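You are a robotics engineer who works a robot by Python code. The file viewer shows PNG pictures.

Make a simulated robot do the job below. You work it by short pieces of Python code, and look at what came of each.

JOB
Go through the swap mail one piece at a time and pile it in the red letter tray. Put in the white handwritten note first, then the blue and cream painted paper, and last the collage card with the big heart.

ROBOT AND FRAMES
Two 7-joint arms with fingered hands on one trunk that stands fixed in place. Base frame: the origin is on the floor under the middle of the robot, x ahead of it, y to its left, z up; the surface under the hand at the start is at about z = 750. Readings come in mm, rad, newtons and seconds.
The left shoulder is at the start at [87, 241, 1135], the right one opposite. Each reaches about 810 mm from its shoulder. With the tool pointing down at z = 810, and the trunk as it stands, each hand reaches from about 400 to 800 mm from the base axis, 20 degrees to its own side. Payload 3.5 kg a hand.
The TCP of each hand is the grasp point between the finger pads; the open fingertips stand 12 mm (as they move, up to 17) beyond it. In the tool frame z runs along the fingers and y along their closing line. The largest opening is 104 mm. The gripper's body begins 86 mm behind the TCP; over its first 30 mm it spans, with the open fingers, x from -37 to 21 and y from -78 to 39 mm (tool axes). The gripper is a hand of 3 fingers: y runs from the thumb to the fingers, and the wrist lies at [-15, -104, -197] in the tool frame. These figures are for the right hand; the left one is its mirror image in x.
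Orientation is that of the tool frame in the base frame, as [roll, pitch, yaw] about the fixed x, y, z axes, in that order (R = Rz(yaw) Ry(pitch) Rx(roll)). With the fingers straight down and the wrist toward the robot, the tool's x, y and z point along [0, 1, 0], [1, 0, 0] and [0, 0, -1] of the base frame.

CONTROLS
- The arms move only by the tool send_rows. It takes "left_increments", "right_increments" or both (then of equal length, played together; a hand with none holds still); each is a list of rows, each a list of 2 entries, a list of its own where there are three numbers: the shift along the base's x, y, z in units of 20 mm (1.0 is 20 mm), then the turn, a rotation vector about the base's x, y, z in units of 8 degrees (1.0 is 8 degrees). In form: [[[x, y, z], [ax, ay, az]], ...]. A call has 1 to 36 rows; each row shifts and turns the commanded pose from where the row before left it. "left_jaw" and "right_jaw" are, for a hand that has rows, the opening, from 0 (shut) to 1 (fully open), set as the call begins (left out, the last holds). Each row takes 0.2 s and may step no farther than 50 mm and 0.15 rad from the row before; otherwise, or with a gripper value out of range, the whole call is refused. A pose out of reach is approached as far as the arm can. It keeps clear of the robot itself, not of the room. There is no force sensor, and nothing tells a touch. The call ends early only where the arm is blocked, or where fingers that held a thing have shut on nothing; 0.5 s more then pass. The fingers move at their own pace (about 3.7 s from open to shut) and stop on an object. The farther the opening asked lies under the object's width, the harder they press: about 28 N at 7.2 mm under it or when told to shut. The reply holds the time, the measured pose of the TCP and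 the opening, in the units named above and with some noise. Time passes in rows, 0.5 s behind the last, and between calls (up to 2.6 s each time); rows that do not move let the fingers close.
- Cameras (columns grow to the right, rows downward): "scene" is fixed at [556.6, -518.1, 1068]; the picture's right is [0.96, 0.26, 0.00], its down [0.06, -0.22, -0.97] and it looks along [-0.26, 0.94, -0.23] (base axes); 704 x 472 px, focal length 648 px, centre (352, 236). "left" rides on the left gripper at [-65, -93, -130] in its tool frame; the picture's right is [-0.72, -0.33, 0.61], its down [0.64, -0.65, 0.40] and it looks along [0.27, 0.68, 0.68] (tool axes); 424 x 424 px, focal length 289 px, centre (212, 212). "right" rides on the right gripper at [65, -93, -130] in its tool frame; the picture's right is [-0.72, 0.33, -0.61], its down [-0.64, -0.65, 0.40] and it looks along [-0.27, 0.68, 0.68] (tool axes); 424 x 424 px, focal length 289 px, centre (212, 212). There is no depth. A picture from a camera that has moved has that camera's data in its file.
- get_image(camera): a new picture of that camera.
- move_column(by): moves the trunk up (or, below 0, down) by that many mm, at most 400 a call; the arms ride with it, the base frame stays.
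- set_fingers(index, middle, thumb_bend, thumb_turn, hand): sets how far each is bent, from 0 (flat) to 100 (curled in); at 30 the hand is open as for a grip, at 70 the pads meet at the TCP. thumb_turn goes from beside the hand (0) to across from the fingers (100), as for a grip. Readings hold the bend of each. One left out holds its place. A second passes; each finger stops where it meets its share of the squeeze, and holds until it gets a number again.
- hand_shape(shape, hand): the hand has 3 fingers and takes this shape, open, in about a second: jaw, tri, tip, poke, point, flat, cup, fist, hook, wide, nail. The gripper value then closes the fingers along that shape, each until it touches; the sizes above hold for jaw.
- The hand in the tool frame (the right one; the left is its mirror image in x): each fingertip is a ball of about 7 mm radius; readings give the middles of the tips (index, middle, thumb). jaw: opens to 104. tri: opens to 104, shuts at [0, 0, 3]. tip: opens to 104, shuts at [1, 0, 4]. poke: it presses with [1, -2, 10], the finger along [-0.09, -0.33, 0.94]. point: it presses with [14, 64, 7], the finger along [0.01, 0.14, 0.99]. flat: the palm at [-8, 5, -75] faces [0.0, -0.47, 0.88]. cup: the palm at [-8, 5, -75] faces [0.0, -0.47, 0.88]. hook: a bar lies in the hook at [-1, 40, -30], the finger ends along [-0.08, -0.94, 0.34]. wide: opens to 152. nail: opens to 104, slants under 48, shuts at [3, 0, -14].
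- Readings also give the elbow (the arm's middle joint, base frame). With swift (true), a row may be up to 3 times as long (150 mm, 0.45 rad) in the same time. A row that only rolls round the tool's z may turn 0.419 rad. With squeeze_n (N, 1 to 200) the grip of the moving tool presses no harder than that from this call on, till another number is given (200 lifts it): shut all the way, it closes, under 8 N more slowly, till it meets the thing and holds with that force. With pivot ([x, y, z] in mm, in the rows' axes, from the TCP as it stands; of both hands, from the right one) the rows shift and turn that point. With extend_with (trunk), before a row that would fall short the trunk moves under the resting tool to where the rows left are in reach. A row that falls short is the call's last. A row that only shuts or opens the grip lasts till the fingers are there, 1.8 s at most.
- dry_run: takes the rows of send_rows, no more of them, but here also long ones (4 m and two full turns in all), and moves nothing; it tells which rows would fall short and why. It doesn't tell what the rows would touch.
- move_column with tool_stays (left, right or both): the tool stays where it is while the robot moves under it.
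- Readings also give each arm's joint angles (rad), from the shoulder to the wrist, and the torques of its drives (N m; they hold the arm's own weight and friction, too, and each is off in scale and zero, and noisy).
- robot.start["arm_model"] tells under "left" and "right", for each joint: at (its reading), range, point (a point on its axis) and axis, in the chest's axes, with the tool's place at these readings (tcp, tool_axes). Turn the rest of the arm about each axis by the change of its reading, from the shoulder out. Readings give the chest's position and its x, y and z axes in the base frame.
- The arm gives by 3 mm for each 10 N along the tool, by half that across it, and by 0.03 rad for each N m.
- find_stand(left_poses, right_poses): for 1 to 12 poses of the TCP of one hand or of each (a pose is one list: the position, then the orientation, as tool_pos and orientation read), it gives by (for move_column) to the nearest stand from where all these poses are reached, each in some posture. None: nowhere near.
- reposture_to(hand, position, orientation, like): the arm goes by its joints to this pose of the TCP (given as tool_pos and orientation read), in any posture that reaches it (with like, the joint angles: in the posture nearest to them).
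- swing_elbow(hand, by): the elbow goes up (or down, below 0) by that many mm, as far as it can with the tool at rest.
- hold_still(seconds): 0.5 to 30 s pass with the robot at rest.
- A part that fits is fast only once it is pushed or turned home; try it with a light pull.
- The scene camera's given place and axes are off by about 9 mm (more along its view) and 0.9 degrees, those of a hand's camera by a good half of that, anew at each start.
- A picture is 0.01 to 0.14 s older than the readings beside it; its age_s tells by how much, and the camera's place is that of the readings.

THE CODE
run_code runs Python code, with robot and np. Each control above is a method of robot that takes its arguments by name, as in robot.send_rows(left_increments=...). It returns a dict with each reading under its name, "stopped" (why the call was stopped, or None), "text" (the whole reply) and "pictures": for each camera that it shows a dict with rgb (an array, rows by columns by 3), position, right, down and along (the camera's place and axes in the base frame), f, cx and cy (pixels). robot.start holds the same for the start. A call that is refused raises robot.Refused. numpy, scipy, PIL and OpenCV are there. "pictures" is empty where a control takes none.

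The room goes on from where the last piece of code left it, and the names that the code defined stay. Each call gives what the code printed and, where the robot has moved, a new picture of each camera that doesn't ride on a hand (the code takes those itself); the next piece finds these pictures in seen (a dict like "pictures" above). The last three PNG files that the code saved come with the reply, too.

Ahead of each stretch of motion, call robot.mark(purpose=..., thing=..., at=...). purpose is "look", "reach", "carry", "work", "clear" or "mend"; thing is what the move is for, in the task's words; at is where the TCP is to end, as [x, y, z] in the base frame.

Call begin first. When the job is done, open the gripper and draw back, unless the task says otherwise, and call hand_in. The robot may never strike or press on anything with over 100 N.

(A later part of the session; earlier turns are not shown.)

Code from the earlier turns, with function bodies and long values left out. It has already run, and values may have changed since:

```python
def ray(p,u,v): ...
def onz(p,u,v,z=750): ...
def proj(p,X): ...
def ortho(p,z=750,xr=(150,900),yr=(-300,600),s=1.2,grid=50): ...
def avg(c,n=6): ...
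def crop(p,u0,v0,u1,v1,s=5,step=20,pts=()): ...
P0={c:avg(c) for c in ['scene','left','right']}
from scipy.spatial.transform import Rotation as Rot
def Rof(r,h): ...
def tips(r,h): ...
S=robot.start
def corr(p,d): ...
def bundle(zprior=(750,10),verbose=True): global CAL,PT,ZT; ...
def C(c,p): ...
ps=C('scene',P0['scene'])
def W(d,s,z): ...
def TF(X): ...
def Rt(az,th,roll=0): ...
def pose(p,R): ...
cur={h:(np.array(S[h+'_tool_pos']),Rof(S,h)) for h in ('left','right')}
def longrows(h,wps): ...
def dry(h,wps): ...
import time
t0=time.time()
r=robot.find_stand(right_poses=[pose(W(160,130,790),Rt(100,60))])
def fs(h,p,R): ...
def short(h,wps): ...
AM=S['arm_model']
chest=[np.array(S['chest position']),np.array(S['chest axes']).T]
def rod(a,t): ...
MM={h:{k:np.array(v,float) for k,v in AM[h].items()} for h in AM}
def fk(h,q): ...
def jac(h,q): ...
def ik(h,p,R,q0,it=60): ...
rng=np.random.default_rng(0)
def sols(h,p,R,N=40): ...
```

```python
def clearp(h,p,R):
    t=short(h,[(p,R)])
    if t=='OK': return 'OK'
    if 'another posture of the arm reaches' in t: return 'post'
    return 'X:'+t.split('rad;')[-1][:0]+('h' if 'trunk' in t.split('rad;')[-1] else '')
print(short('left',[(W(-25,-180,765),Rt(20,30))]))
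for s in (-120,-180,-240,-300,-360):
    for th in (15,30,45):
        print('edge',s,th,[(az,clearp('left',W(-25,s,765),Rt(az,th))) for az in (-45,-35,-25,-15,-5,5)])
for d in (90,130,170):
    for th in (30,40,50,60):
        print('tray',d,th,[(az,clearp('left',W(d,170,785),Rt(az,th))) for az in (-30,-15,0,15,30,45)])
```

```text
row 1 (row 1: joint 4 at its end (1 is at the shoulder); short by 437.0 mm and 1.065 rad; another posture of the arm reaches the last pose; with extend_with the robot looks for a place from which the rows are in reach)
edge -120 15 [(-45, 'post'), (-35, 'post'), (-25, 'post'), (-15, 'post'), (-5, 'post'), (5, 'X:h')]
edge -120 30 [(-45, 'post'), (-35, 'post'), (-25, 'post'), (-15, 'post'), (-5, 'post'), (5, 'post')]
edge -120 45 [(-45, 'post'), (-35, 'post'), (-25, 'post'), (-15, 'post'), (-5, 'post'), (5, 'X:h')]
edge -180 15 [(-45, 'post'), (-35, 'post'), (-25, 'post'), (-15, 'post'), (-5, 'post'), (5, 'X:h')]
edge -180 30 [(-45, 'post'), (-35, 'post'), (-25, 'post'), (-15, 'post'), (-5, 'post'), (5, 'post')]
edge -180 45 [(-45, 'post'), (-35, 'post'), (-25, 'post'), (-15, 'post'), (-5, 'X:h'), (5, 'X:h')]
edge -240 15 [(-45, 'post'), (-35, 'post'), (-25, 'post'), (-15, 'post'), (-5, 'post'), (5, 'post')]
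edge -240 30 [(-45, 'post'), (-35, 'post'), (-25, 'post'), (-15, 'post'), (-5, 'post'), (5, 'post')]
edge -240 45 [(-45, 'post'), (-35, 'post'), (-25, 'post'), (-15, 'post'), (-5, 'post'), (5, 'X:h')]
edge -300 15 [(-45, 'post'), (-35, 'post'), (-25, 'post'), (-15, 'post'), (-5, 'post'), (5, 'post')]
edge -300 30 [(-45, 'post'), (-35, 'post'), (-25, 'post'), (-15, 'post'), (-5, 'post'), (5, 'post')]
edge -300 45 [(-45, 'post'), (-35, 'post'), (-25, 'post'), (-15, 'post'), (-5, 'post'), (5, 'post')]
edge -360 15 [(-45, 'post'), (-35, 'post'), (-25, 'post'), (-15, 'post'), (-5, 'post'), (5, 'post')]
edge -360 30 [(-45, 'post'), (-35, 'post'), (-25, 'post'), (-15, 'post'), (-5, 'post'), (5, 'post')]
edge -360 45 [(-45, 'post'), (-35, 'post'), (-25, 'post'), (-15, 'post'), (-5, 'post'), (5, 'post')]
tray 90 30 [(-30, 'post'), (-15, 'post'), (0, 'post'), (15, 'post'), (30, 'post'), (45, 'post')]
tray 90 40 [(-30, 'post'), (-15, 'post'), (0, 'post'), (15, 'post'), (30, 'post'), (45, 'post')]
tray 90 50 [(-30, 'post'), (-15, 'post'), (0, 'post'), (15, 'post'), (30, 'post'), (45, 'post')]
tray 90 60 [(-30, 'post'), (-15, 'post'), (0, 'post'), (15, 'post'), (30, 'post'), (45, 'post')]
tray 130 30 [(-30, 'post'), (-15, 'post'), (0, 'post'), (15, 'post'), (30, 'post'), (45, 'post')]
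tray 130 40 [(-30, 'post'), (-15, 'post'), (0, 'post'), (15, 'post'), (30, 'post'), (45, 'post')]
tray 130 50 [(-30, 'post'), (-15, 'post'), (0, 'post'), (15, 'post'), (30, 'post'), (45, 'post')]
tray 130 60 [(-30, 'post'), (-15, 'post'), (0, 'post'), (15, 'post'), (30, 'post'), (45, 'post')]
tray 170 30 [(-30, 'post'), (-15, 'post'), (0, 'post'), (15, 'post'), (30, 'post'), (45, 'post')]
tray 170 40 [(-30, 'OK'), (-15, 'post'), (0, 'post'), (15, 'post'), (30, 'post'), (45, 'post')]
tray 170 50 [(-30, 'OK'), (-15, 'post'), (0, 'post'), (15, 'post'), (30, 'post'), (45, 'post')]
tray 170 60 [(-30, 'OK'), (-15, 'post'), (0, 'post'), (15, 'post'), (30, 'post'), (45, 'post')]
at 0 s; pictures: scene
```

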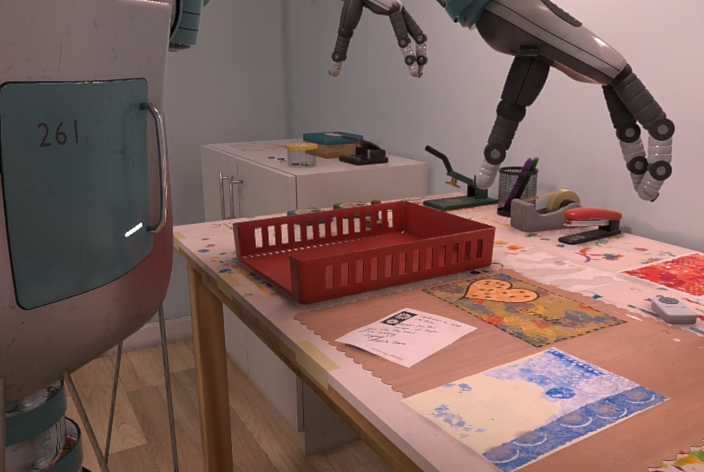

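```python
def ony(p,u,v,y):
    o,d=ray(p,u,v); return o+d*(y-o[1])/d[1]
for y in (70,80,90,100,110): print(y,ony(ps,147,79,y),ony(ps,2,84,-y),'|',ony(ps,152,257,y),ony(ps,22,309,-y))
for uv in [(170,20),(165,100),(172,240),(166,290),(150,320),(120,342),(70,368),(20,393),(65,385),(80,440)]:
    print(uv,[ony(ps,*uv,y) for y in (-50,0,60,120)])
crop(P0['scene'],0,0,260,472,s=3).save('a.png')
```

```text
70 [ 171.09   70.   1049.85] [ 128.99  -70.   1048.48] | [158.8   70.   865.36] [116.55 -70.   853.83]
80 [ 164.49   80.   1049.7 ] [ 138.67  -80.   1048.71] | [151.98  80.   862.01] [126.52 -80.   858.52]
90 [ 157.89   90.   1049.55] [ 148.36  -90.   1048.94] | [145.17  90.   858.66] [136.49 -90.   863.22]
100 [ 151.28  100.   1049.4 ] [ 158.04 -100.   1049.18] | [138.35 100.   855.3 ] [ 146.47 -100.    867.91]
110 [ 144.68  110.   1049.24] [ 167.73 -110.   1049.41] | [131.53 110.   851.95] [ 156.44 -110.    872.6 ]
(170, 20) [array([ 274.6 ,  -50.  , 1095.02]), array([ 244.24,    0.  , 1099.01]), array([ 207.81,   60.  , 1103.78]), array([ 171.38,  120.  , 1108.56])]
(165, 100) [array([ 264.89,  -50.  , 1035.64]), array([ 233.48,    0.  , 1033.12]), array([ 195.77,   60.  , 1030.09]), array([ 158.07,  120.  , 1027.07])]
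(172, 240) [array([261.13, -50.  , 921.83]), array([229.3 ,   0.  , 906.85]), array([191.11,  60.  , 888.86]), array([152.91, 120.  , 870.88])]
(166, 290) [array([251.44, -50.  , 877.16]), array([218.55,   0.  , 857.28]), array([179.08,  60.  , 833.43]), array([139.6 , 120.  , 809.57])]
(150, 320) [array([232.99, -50.  , 847.93]), array([198.08,  -0.  , 824.85]), array([156.18,  60.  , 797.15]), array([114.29, 120.  , 769.45])]
(120, 342) [array([199.92, -50.  , 823.43]), array([161.39,   0.  , 797.66]), array([115.14,  60.  , 766.74]), array([ 68.9 , 120.  , 735.83])]
(70, 368) [array([142.2, -50. , 790.6]), array([ 97.34,   0.  , 761.23]), array([ 43.51,  60.  , 726.  ]), array([-10.32, 120.  , 690.77])]
(20, 393) [array([ 79.65, -50.  , 756.01]), array([ 27.94,   0.  , 722.87]), array([-34.12,  60.  , 683.09]), array([-96.17, 120.  , 643.31])]
(65, 385) [array([134.02, -50.  , 772.09]), array([ 88.27,   0.  , 740.7 ]), array([ 33.36,  60.  , 703.03]), array([-21.54, 120.  , 665.36])]
(80, 440) [array([143.16, -50.  , 715.41]), array([ 98.4 ,   0.  , 677.81]), array([ 44.7,  60. , 632.7]), array([ -9.01, 120.  , 587.58])]
at 0 s; pictures: a.png
```

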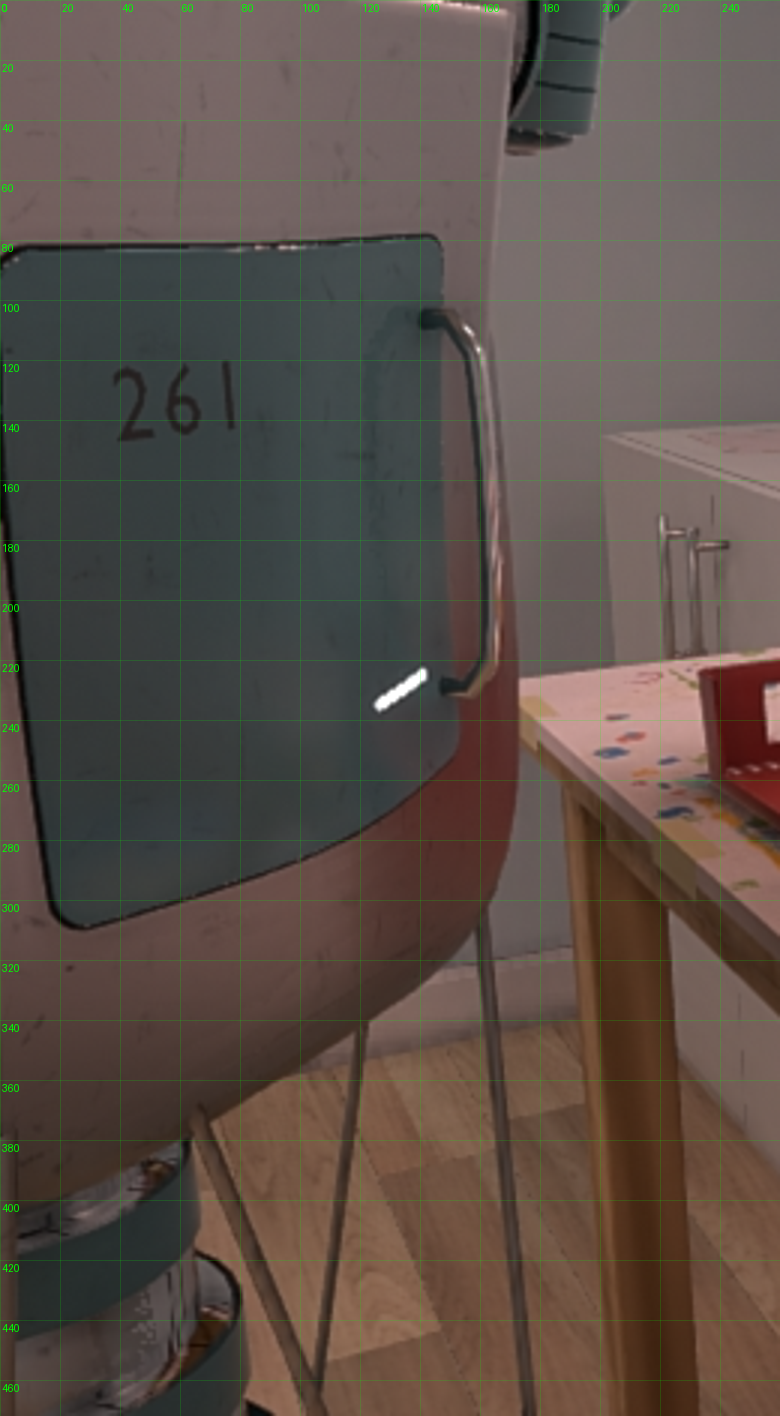

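```python
def show(r,h='left'):
    global last
    last=r
    if 'chest position' in r: chest[:]=[np.array(r['chest position']),np.array(r['chest axes']).T]
    print('t',r['t'],'stopped',r['stopped'],[ (k,v) for k,v in r.items() if 'short' in k])
    print(' tcp',r[h+'_tool_pos'],'TF',TF(r[h+'_tool_pos']),'cmd',TF(cur[h][0]),'rot err',np.degrees(Rot.from_matrix(Rof(r,h)@cur[h][1].T).as_rotvec()))
    print(' open',r[h+'_opening'],r[h+'_bend'],r[h+'_fingertips'],'tipsTF',TF(tips(r,h)).round(1).tolist())
    print(' q',r[h+'_joint angles'],'tau',r[h+'_joint torques'],'elbow',r[h+'_elbow'],TF(r[h+'_elbow']),'chest',chest[0])
robot.mark(purpose='reach',thing='white handwritten note',at=W(135,-150,765).tolist())
r=robot.move_column(by=120)
for h in cur: cur[h]=(np.array(r[h+'_tool_pos']),Rof(r,h))
show(r); print(r['text'])
P1={c:avg(c,4) for c in ['scene','left','right']}; R1=r
for c in ['left','right']: crop(P1[c],0,0,424,424,s=3,pts=[proj(C(c,P1[c]),X)[0] for X in PT.values()]).save(c+'.png')
```

```text
t 2.1 stopped None []
 tcp [315.2, 412.7, 1174.4] TF [ 208.22   71.18 1174.4 ] cmd [ 208.22   71.18 1174.4 ] rot err [0. 0. 0.]
 open 103.6 [30.0, 30.0, 30.0, 97.0] [[-5.9, 57.6, 3.2], [11.1, 59.6, 4.1], [0.2, -59.2, 1.9]] tipsTF [[245.0, 26.5, 1170.9], [258.4, 37.1, 1170.0], [166.3, 113.0, 1172.8]]
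 q [1.08, 2.135, -0.71, 2.37, 1.766, -1.0, 0.447] tau [1.0, 5.77, 4.8, -2.79, -0.07, 0.48, -0.01] elbow [-56.4, 503.9, 1353.0] [   8.53  397.57 1353.  ] chest [  33.3   -0.3 1257.3]
t: 2.1
left_tool_pos: [315.2, 412.7, 1174.4]
left_orientation: [-3.136, -0.001, 1.571]
left_opening: 103.6
left_shape: jaw
left_bend: [30.0, 30.0, 30.0, 97.0]
left_fingertips: [[-5.9, 57.6, 3.2], [11.1, 59.6, 4.1], [0.2, -59.2, 1.9]]
left_joint angles: [1.08, 2.135, -0.71, 2.37, 1.766, -1.0, 0.447]
left_joint torques: [1.0, 5.77, 4.8, -2.79, -0.07, 0.48, -0.01]
left_elbow: [-56.4, 503.9, 1353.0]
right_tool_pos: [567.2, 10.1, 1092.0]
right_orientation: [-3.138, 0.002, 1.572]
right_opening: 103.6
right_shape: jaw
right_bend: [30.0, 30.0, 30.0, 97.0]
right_fingertips: [[6.0, 58.1, 2.5], [-11.5, 59.5, 3.5], [0.0, -59.4, 1.8]]
right_joint angles: [1.874, 0.15, -1.752, 1.428, -1.974, 1.286, -1.766]
right_joint torques: [13.93, 0.94, 5.93, -0.09, -0.44, -0.11, 0.1]
right_elbow: [349.5, -256.5, 1315.9]
trunk travel left (down, up): [-353.0, 401.0]
chest position: [33.3, -0.3, 1257.3]
chest axes: [[0.996, 0.0, -0.0897], [0.0, 1.0, 0.0], [0.0897, 0.0, 0.996]]
at 2 s; pictures: scene, left.png, right.png
```

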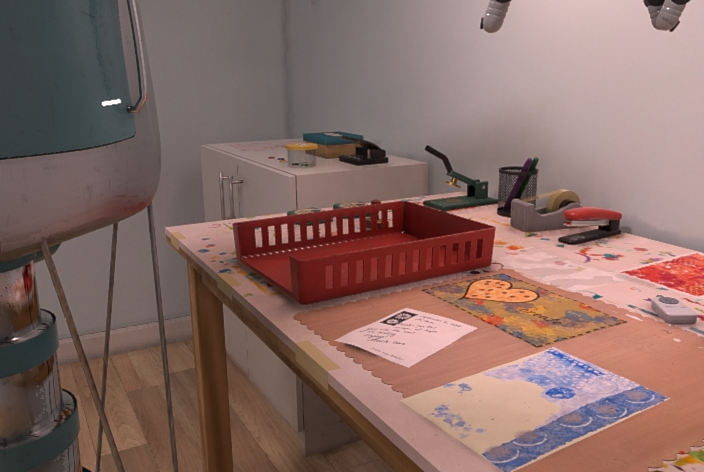

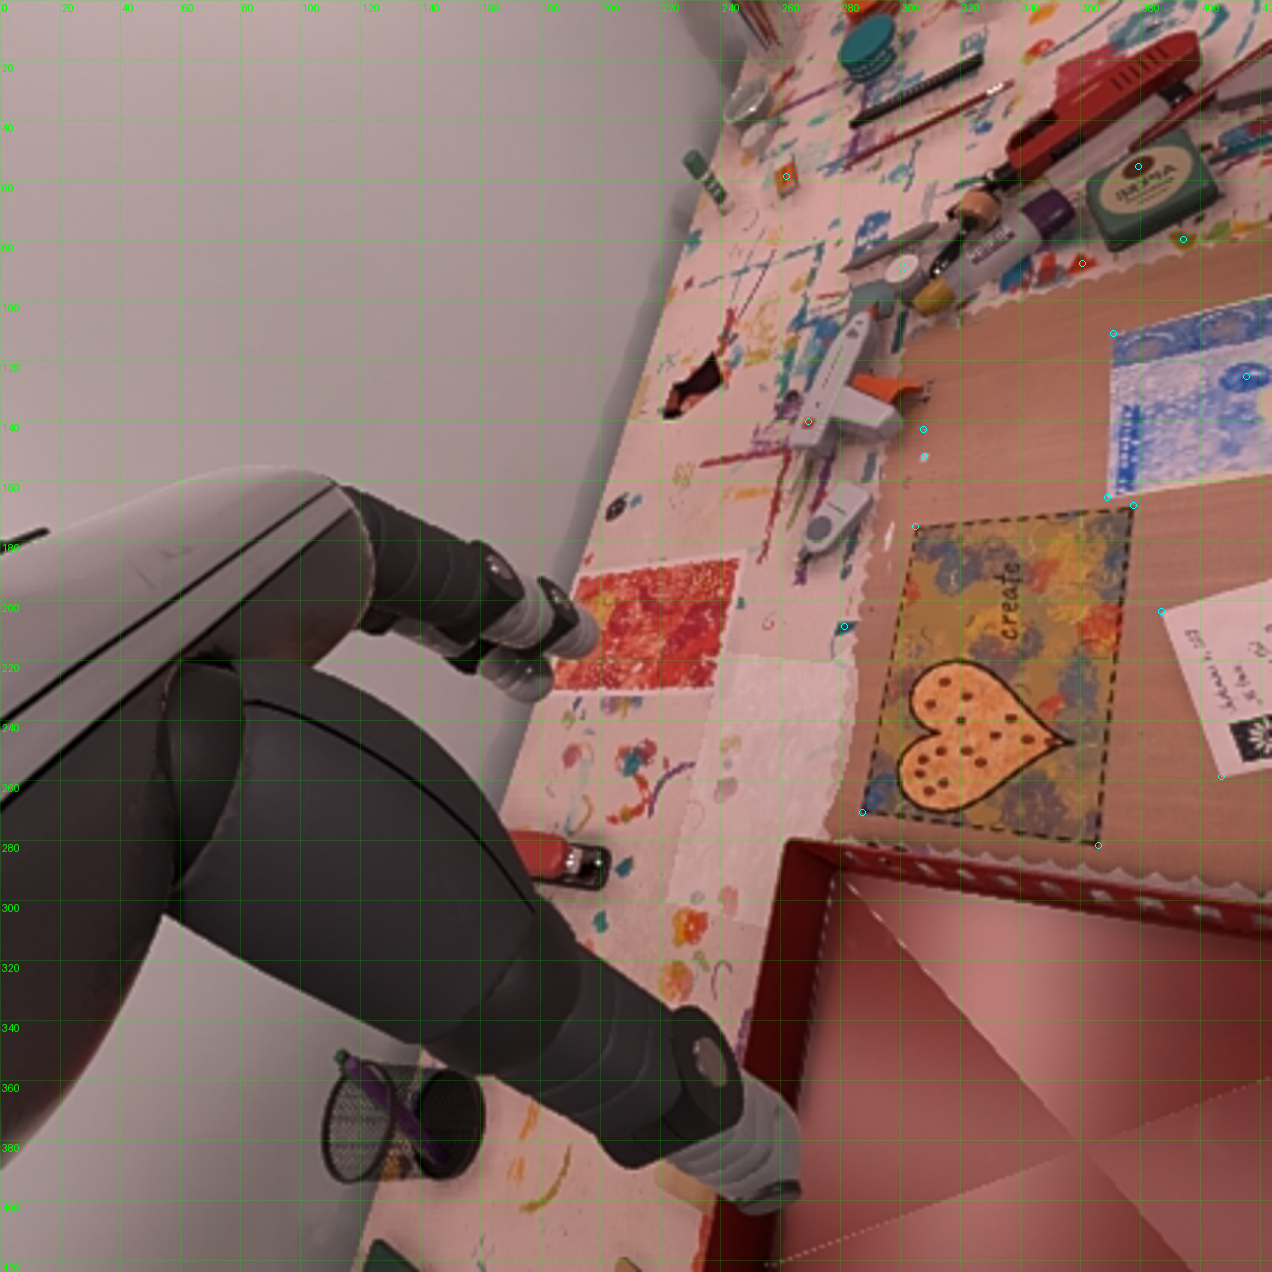

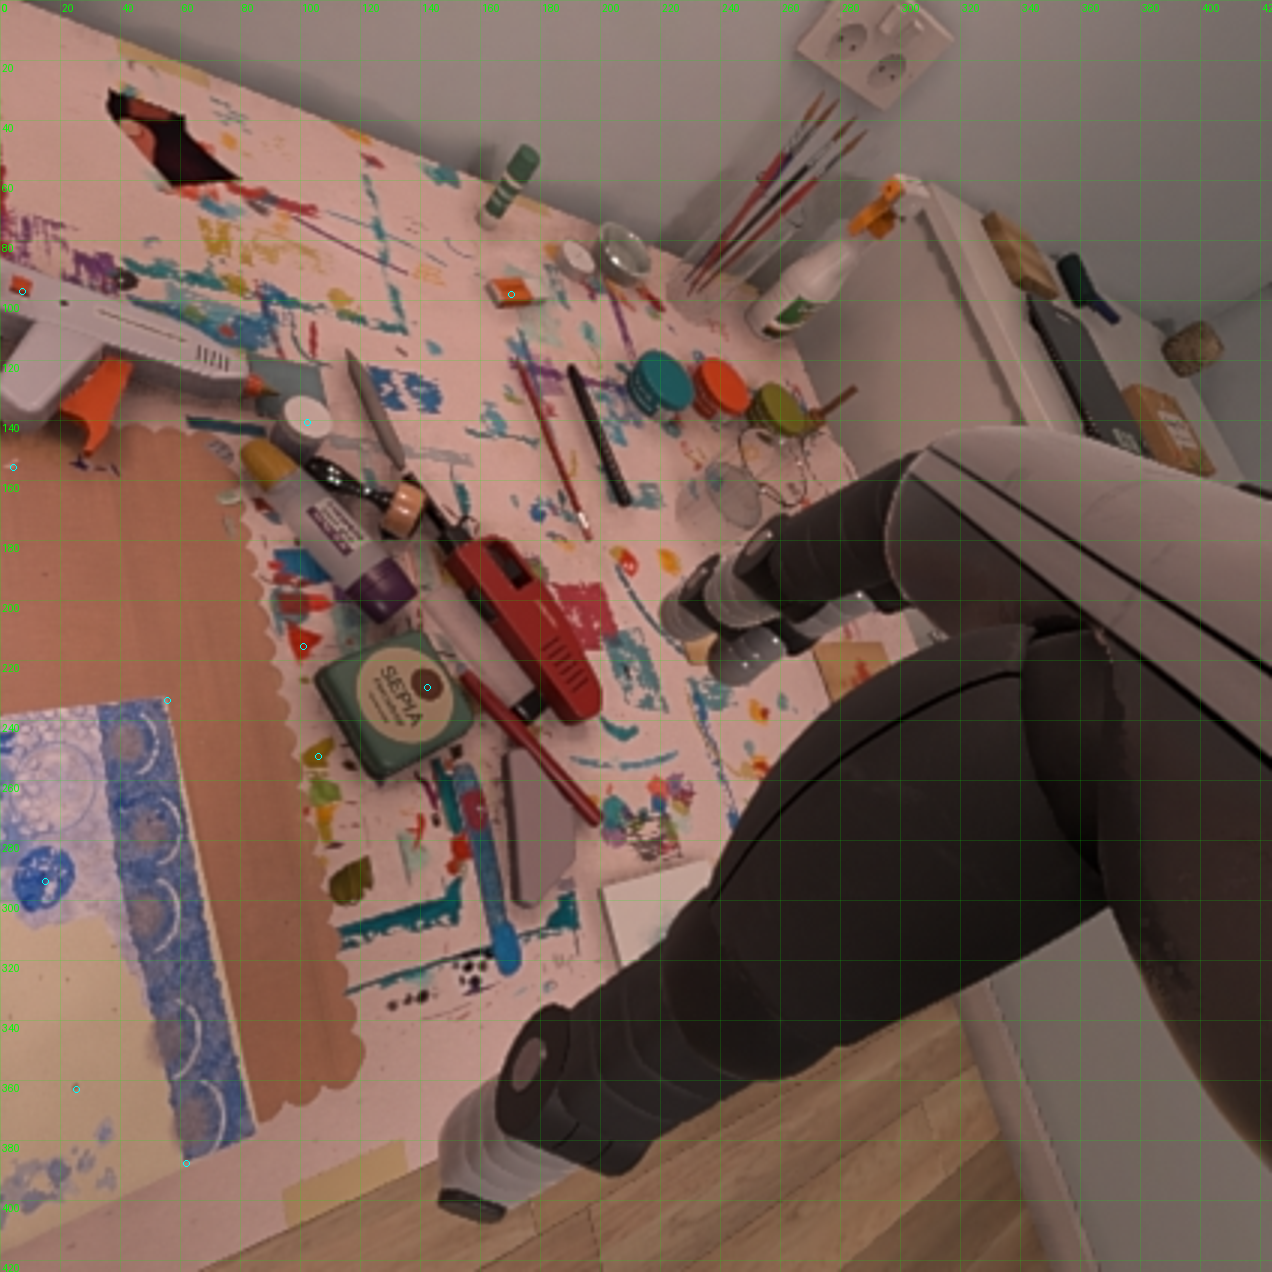

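```python
for y in (20,40,60,70,80,100,120): print(y,ony(ps,45,241,-y),'|',ony(ps,150,207,y),ony(ps,115,224,y),'|',ony(ps,172,470,y),ony(ps,104,470,y),ony(ps,103,470,-y))
crop(P1['scene'],0,100,260,472,s=4).save('a.png')
for nm,p,R in [('drag0',W(135,-150,800),Rt(35,90)),('drag1',W(42,-175,765),Rt(-20,90)),('edge',W(-25,-170,765),Rt(-22,28)),('edge2',W(-25,-280,765),Rt(-22,28)),('tray',W(120,140,785),Rt(20,45))]:
    print(nm,p)
    for q in sols('left',p,R):
        if q[5]<0:
            pts=fk('left',q)[2]; print(q,'elbow',pts[3],TF(pts[3]),'wrist',pts[5],TF(pts[5]))
print(short('left',[(np.array([400,420,1000.]),Rt(10,90)),(W(135,-150,800),Rt(35,90))]))
```

```text
20 [105.17 -20.   902.66] | [195.55  20.   932.  ] [154.5   20.   912.87] | [194.24  20.   645.99] [107.59  20.   629.96] [140.11 -20.   662.31]
40 [123.53 -40.   909.07] | [182.02  40.   927.19] [139.41  40.   907.34] | [180.66  40.   630.31] [ 90.71  40.   613.68] [157.03 -40.   678.6 ]
60 [141.89 -60.   915.49] | [168.49  60.   922.37] [124.32  60.   901.8 ] | [167.08  60.   614.64] [ 73.84  60.   597.39] [173.95 -60.   694.9 ]
70 [151.07 -70.   918.69] | [161.73  70.   919.97] [116.78  70.   899.03] | [160.29  70.   606.8 ] [ 65.41  70.   589.25] [182.41 -70.   703.04]
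80 [160.25 -80.   921.9 ] | [154.96  80.   917.56] [109.23  80.   896.26] | [153.5   80.   598.96] [ 56.97  80.   581.11] [190.88 -80.   711.19]
100 [ 178.61 -100.    928.31] | [141.43 100.   912.75] [ 94.14 100.   890.72] | [139.92 100.   583.28] [ 40.1  100.   564.82] [ 207.8  -100.    727.48]
120 [ 196.97 -120.    934.73] | [127.9  120.   907.94] [ 79.05 120.   885.18] | [126.33 120.   567.61] [ 23.22 120.   548.54] [ 224.72 -120.    743.78]
drag0 [418.92 204.07 800.  ]
[ 1.56  0.41 -2.44  1.9   0.61 -1.3   2.6 ] elbow [ 333.46  343.85 1205.14] [ 172.72    9.43 1205.14] wrist [324.72 156.57 997.27] [  34.66 -117.42  997.27]
[ 1.36  0.57 -2.16  1.9   0.49 -1.43  2.38] elbow [ 303.83  382.25 1161.54] [ 178.71   57.56 1161.54] wrist [324.73 156.56 997.26] [  34.66 -117.43  997.26]
[ 0.65  0.65 -1.26  1.9   0.1  -1.62  1.78] elbow [ 197.41  401.57 1043.41] [ 116.73  146.2  1043.41] wrist [324.69 156.54 997.33] [  34.62 -117.42  997.33]
[ 0.07  0.14 -0.4   1.9  -0.43 -1.48  1.  ] elbow [ 72.32 269.87 954.55] [-64.82 140.74 954.55] wrist [324.72 156.55 997.26] [  34.65 -117.43  997.26]
[-0.03 -0.33 -0.02  1.9  -0.67 -1.21  0.55] elbow [ 46.67 141.47 969.1 ] [-173.43   67.61  969.1 ] wrist [324.77 156.6  997.39] [  34.72 -117.43  997.39]
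[-0.03 -0.37  0.01  1.9  -0.68 -1.18  0.51] elbow [ 47.02 130.99 972.92] [-180.56   59.92  972.92] wrist [324.73 156.64 997.21] [  34.72 -117.37  997.21]
[-0.03 -0.37  0.01  1.9  -0.68 -1.18  0.51] elbow [ 47.02 130.99 972.92] [-180.56   59.92  972.92] wrist [324.72 156.69 997.19] [  34.75 -117.34  997.19]
drag1 [370.47 120.84 765.  ]
[ 1.47  0.39 -2.54  1.94  0.01 -0.98  2.17] elbow [ 328.47  340.92 1178.61] [ 167.11   10.86 1178.61] wrist [277.59 170.63 962.33] [ 11.09 -74.25 962.33]
[ 1.19  0.63 -2.13  1.94  0.03 -0.99  1.73] elbow [ 276.    398.63 1124.81] [ 170.48   88.79 1124.81] wrist [277.52 170.74 962.25] [ 11.12 -74.12 962.25]
[ 0.6   0.72 -1.39  1.94  0.05 -1.01  1.13] elbow [ 176.34  418.81 1043.95] [ 113.91  173.29 1043.95] wrist [277.46 170.86 962.35] [ 11.16 -73.99 962.35]
[-0.05  0.3  -0.5   1.94  0.04 -1.04  0.25] elbow [ 38.26 316.08 962.52] [-56.48 197.53 962.52] wrist [277.51 170.73 962.26] [ 11.1  -74.12 962.26]
[-0.1   0.19 -0.39  1.94  0.04 -1.05  0.1 ] elbow [ 22.43 286.18 957.59] [-88.77 187.45 957.59] wrist [277.43 170.79 962.28] [ 11.09 -74.03 962.28]
[-0.15  0.03 -0.26  1.94  0.03 -1.05 -0.1 ] elbow [  7.11 242.98 956.03] [-130.06  167.55  956.03] wrist [277.48 170.68 962.42] [ 11.04 -74.14 962.42]
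edge [319.37  77.22 765.  ]
[ 0.64  0.32 -2.35  1.29 -1.28 -1.78  2.43] elbow [189.47 316.78 995.91] [ 51.4   91.58 995.91] wrist [118.09 174.83 765.42] [-99.22  41.02 765.42]
[-0.08  0.41 -1.04  1.29 -2.31 -1.06  2.59] elbow [ 19.15 337.57 970.59] [-54.92 226.25 970.59] wrist [118.1  174.83 765.43] [-99.22  41.02 765.43]
[-0.19  0.33 -0.8   1.29 -2.56 -0.97  2.72] elbow [ -9.65 317.78 969.42] [-89.3  232.47 969.42] wrist [118.09 174.83 765.43] [-99.22  41.02 765.43]
[-0.28  0.23 -0.6   1.29 -2.83 -0.91  2.88] elbow [-32.57 292.86 969.7 ] [-123.13  230.92  969.7 ] wrist [118.09 174.83 765.43] [-99.22  41.02 765.43]
[-0.4  -0.22  0.08  1.29  2.45 -1.01 -2.81] elbow [-60.02 177.96 981.42] [-223.51  168.64  981.42] wrist [118.08 174.83 765.48] [-99.23  41.03 765.48]
[-0.37 -0.37  0.31  1.29  2.17 -1.13 -2.67] elbow [-47.44 138.96 988.23] [-242.04  132.09  988.23] wrist [118.07 175.1  765.39] [-99.05  41.22 765.39]
[-0.37 -0.37  0.31  1.29  2.17 -1.13 -2.67] elbow [-47.44 138.96 988.23] [-242.04  132.09  988.23] wrist [118.07 175.11 765.39] [-99.04  41.23 765.39]
edge2 [396.81  -0.9  765.  ]
[ 0.77  0.05 -2.45  1.06 -0.97 -1.68  2.53] elbow [ 226.1   235.75 1006.69] [  20.37    8.24 1006.69] wrist [195.51  96.72 765.64] [-99.23 -68.96 765.64]
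[ 0.62  0.17 -2.07  1.06 -1.32 -1.49  2.44] elbow [192.63 266.8  987.79] [ 18.46  53.86 987.79] wrist [195.53  96.72 765.46] [-99.22 -68.97 765.46]
[ 0.49  0.22 -1.81  1.06 -1.55 -1.35  2.42] elbow [164.71 278.36 976.34] [  6.76  81.73 976.34] wrist [195.53  96.73 765.56] [-99.21 -68.96 765.56]
[ 0.34  0.23 -1.5   1.06 -1.82 -1.18  2.44] elbow [128.5  281.36 964.89] [-16.83 109.35 964.89] wrist [195.53  96.71 765.45] [-99.22 -68.98 765.45]
[ 0.25  0.22 -1.33  1.06 -1.99 -1.1   2.48] elbow [108.06 278.07 959.91] [-33.67 121.4  959.91] wrist [195.54  96.71 765.43] [-99.22 -68.98 765.43]
[ 0.19  0.2  -1.21  1.06 -2.1  -1.04  2.51] elbow [ 94.36 273.8  957.18] [-46.4  128.01 957.18] wrist [195.54  96.71 765.44] [-99.22 -68.98 765.44]
[-0.16 -0.31 -0.    1.06  2.51 -0.9  -2.97] elbow [ 11.42 147.24 970.14] [-194.4    96.53  970.14] wrist [195.54  96.71 765.43] [-99.23 -68.98 765.43]
tray [204.1  399.46 785.  ]
[ 0.35  1.01 -2.11  1.73 -1.08 -1.98  2.64] elbow [  86.04  482.02 1075.89] [  94.28  281.74 1075.89] wrist [ -1.51 340.7  850.66] [-67.39 243.02 850.66]
[ 0.2   1.04 -1.9   1.73 -1.17 -1.9   2.6 ] elbow [  63.5   487.16 1080.23] [  81.89  301.26 1080.23] wrist [ -1.51 340.71 850.68] [-67.38 243.02 850.68]
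[-0.48  1.   -0.98  1.73 -1.49 -1.53  2.51] elbow [ -31.97  480.27 1091.41] [   9.24  363.58 1091.41] wrist [ -1.51 340.7  850.66] [-67.39 243.02 850.66]
[-0.77  0.8  -0.5   1.73 -1.72 -1.24  2.52] elbow [ -97.23  446.01 1091.73] [ -61.23  385.2  1091.73] wrist [ -1.51 340.7  850.66] [-67.39 243.02 850.66]
[-0.72 -0.23  0.59  1.73  2.7  -0.61 -2.52] elbow [-146.38  186.4  1033.95] [-278.9   235.43 1033.95] wrist [ -1.5  340.72 850.77] [-67.37 243.02 850.77]
[ 2.92  2.09  1.81  1.73 -1.36 -1.68  2.53] elbow [   6.23  488.49 1088.29] [  42.16  342.52 1088.29] wrist [ -1.51 340.7  850.66] [-67.39 243.02 850.66]
[ 0.51 -0.37  2.35  1.73  1.24 -1.83 -2.02] elbow [153.47 149.81 984.22] [-91.71  -1.66 984.22] wrist [ -1.53 340.89 850.72] [-67.27 243.17 850.72]
[ 0.54 -0.34  2.4   1.73  1.2  -1.87 -2.04] elbow [161.56 157.05 985.01] [-80.88  -2.21 985.01] wrist [ -1.5  340.69 850.67] [-67.39 243.01 850.67]
[ 2.45  2.27  2.49  1.73 -1.63 -1.34  2.51] elbow [ -75.97  460.56 1092.51] [ -35.88  380.56 1092.51] wrist [ -1.56 340.67 850.73] [-67.44 243.03 850.73]
[ 0.62 -0.25  2.53  1.73  1.08 -1.98 -2.09] elbow [182.5  180.58 988.02] [-49.44  -0.24 988.02] wrist [ -1.5  340.69 850.67] [-67.39 243.01 850.67]
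[ 0.62 -0.25  2.53  1.73  1.08 -1.98 -2.09] elbow [182.53 180.61 988.02] [-49.4   -0.24 988.02] wrist [ -1.5  340.69 850.67] [-67.39 243.01 850.67]
[ 2.43  2.29  2.54  1.73 -1.66 -1.31  2.51] elbow [ -82.02  456.77 1092.34] [ -42.84  382.13 1092.34] wrist [ -1.62 340.63 850.65] [-67.52 243.05 850.65]
OK
at 2 s; pictures: scene, a.png
```

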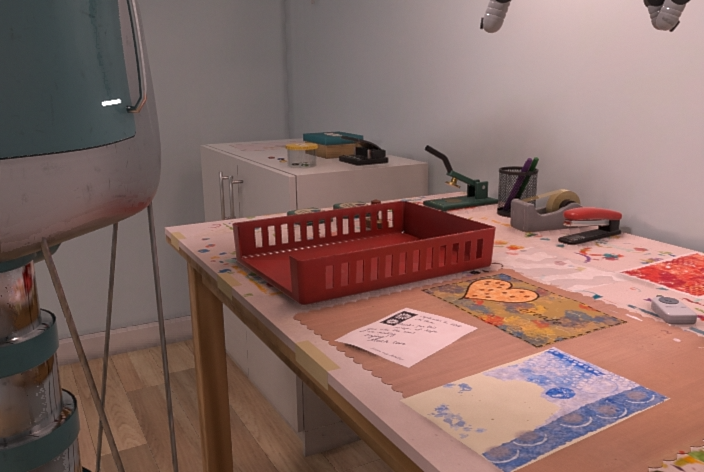

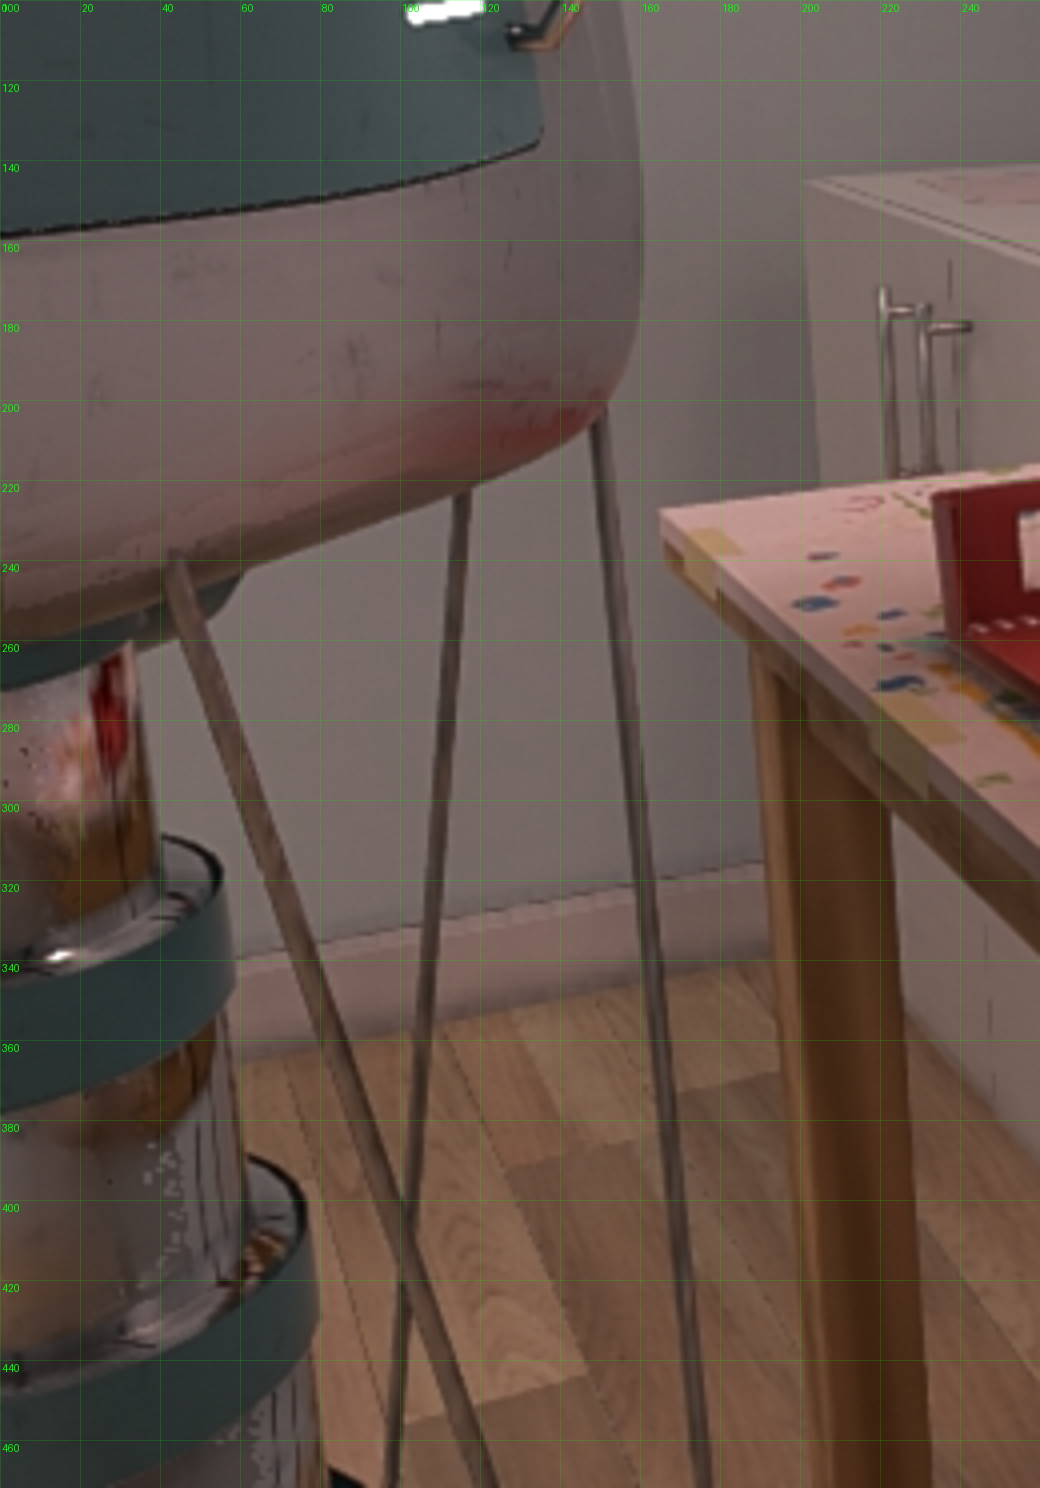

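```python
from scipy.interpolate import PchipInterpolator, CubicSpline
def Rg(az,th,skew=27): return Rt(az,th)@Rot.from_euler('y',-skew,degrees=True).as_matrix()
def path(wps,v=35,w=7.5,h='left',start=None,ease=True):
    p0,R0=start or cur[h]
    Ps=np.array([p0]+[a for a,_ in wps]); Rs=[R0]+[b for _,b in wps]
    Rm=Rot.from_matrix(np.array(Rs)).mean().as_matrix()
    rv=np.array([Rot.from_matrix(R@Rm.T).as_rotvec() for R in Rs])
    seg=np.maximum(np.linalg.norm(np.diff(Ps,axis=0),axis=1)/v,np.degrees(np.linalg.norm(np.diff(rv,axis=0),axis=1))/w)+1e-4
    t=np.r_[0,np.cumsum(seg)]; f=PchipInterpolator(t,np.c_[Ps,rv])
    tt=np.linspace(0,t[-1],600); Y=f(tt)
    c=np.r_[0,np.cumsum(np.maximum(np.linalg.norm(np.diff(Y[:,:3],axis=0),axis=1)/v,np.degrees(np.linalg.norm(np.diff(Y[:,3:],axis=0),axis=1))/w)+1e-9)]
    N=1
    while True:
        k=np.arange(N); wt=np.minimum(1,np.minimum(k+1,N-k)*.42) if ease else np.ones(N)
        if wt.sum()>=c[-1]: break
        N+=1
    Y=f(np.interp(np.cumsum(wt)/wt.sum()*c[-1],c,tt))
    return [(y[:3],Rot.from_rotvec(y[3:]).as_matrix()@Rm) for y in Y]
def send(ps_,jaw=None,h='left',quiet=False,**kw):
    assert len(ps_)<=36,len(ps_)
    a={h+'_increments':[[list(map(float,x)),list(map(float,y))] for x,y in longrows(h,ps_)]}
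    if jaw is not None: a[h+'_jaw']=jaw
    r=robot.send_rows(**a,**kw); cur[h]=ps_[-1]
    if not quiet or r['stopped']: show(r,h)
    return r
def go(wps,v=35,w=7.5,jaw=None,**kw):
    P=path(wps,v,w); s=short('left',P)
    if s!='OK': raise RuntimeError(s)
    return send(P,jaw,**kw)
def wrist(p,R): return p+R@np.array([15,-104,-197.])
Rp=Rg(5,25); print(TF(wrist(W(-26,-154,766),Rp)),TF(wrist(W(120,120,785),Rg(47,40))))
seq=[(np.array([385,350,1000.]),Rt(10,90)),(W(138,-144,800),Rt(40,90)),(W(138,-144,767),Rt(40,90)),(W(42,-178,767),Rt(-20,90)),(W(-40,-125,782),Rt(-20,60)),(W(-40,-128,766),Rp),(W(-26,-154,766),Rp),(W(20,-150,900),Rg(10,30)),(W(170,120,900),Rg(47,35)),(W(130,120,780),Rg(47,40)),(W(80,130,790),Rg(47,45)),(W(90,100,900),Rg(47,55)),(W(140,-335,850),Rt(25,90))]
print(short('left',seq))
```

```text
[-111.62   50.92  743.05] [-79.98 215.03 813.78]
OK
at 2 s; pictures: scene
```

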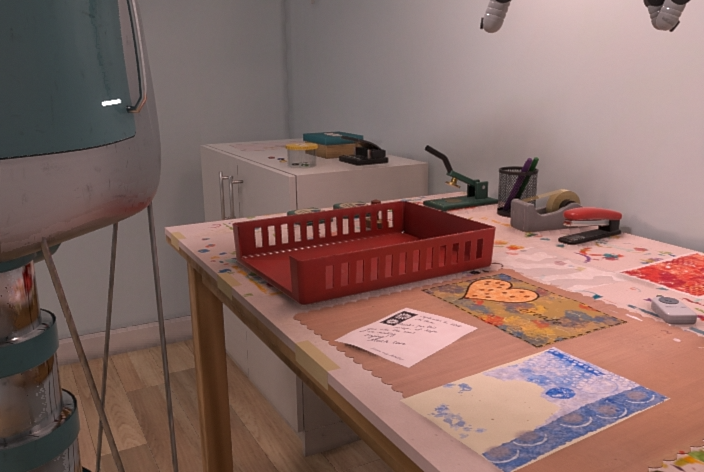

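```python
robot.mark(purpose='reach',thing='white handwritten note',at=W(138,-144,766).tolist())
r=go([(np.array([385,350,1000.]),Rt(12,90)),(W(138,-144,785),Rt(40,90))],v=45,jaw=0.65)
def snap(box=(250,180,620,472),s=4,pts3=(),n_=3):
    global Pk
    Pk={c:avg(c,n_) for c in ['scene','left']}
    X=list(tips(last,'left'))+list(pts3)
    crop(Pk['scene'],*box,s=s,pts=[proj(C('scene',Pk['scene']),x)[0] for x in X]).save('a.png')
    crop(Pk['left'],0,0,424,424,s=3,pts=[proj(C('left',Pk['left']),x)[0] for x in X]).save('b.png')
snap(pts3=PT.values()); P2=Pk; R2=r
```

```text
t 4.9 stopped None []
 tcp [415.7, 209.8, 785.5] TF [ 136.75 -143.67  785.5 ] cmd [ 138. -144.  785.] rot err [ 0.33 -0.22 -0.11]
 open 68.9 [44.0, 44.0, 43.0, 99.0] [[-6.6, 40.9, 4.0], [10.7, 41.3, 3.7], [0.4, -42.3, 2.6]] tipsTF [[177.0, -153.7, 781.8], [178.8, -136.5, 782.1], [94.7, -139.7, 782.6]]
 q [0.569, 0.604, -1.183, 1.84, 0.033, -1.635, 1.799] tau [8.03, 2.65, 3.61, 4.06, -0.52, 0.01, 0.02] elbow [182.5, 391.7, 1029.9] [  99.2   149.69 1029.9 ] chest [  31.4    0.4 1258.7]
at 5 s; pictures: scene, a.png, b.png
```

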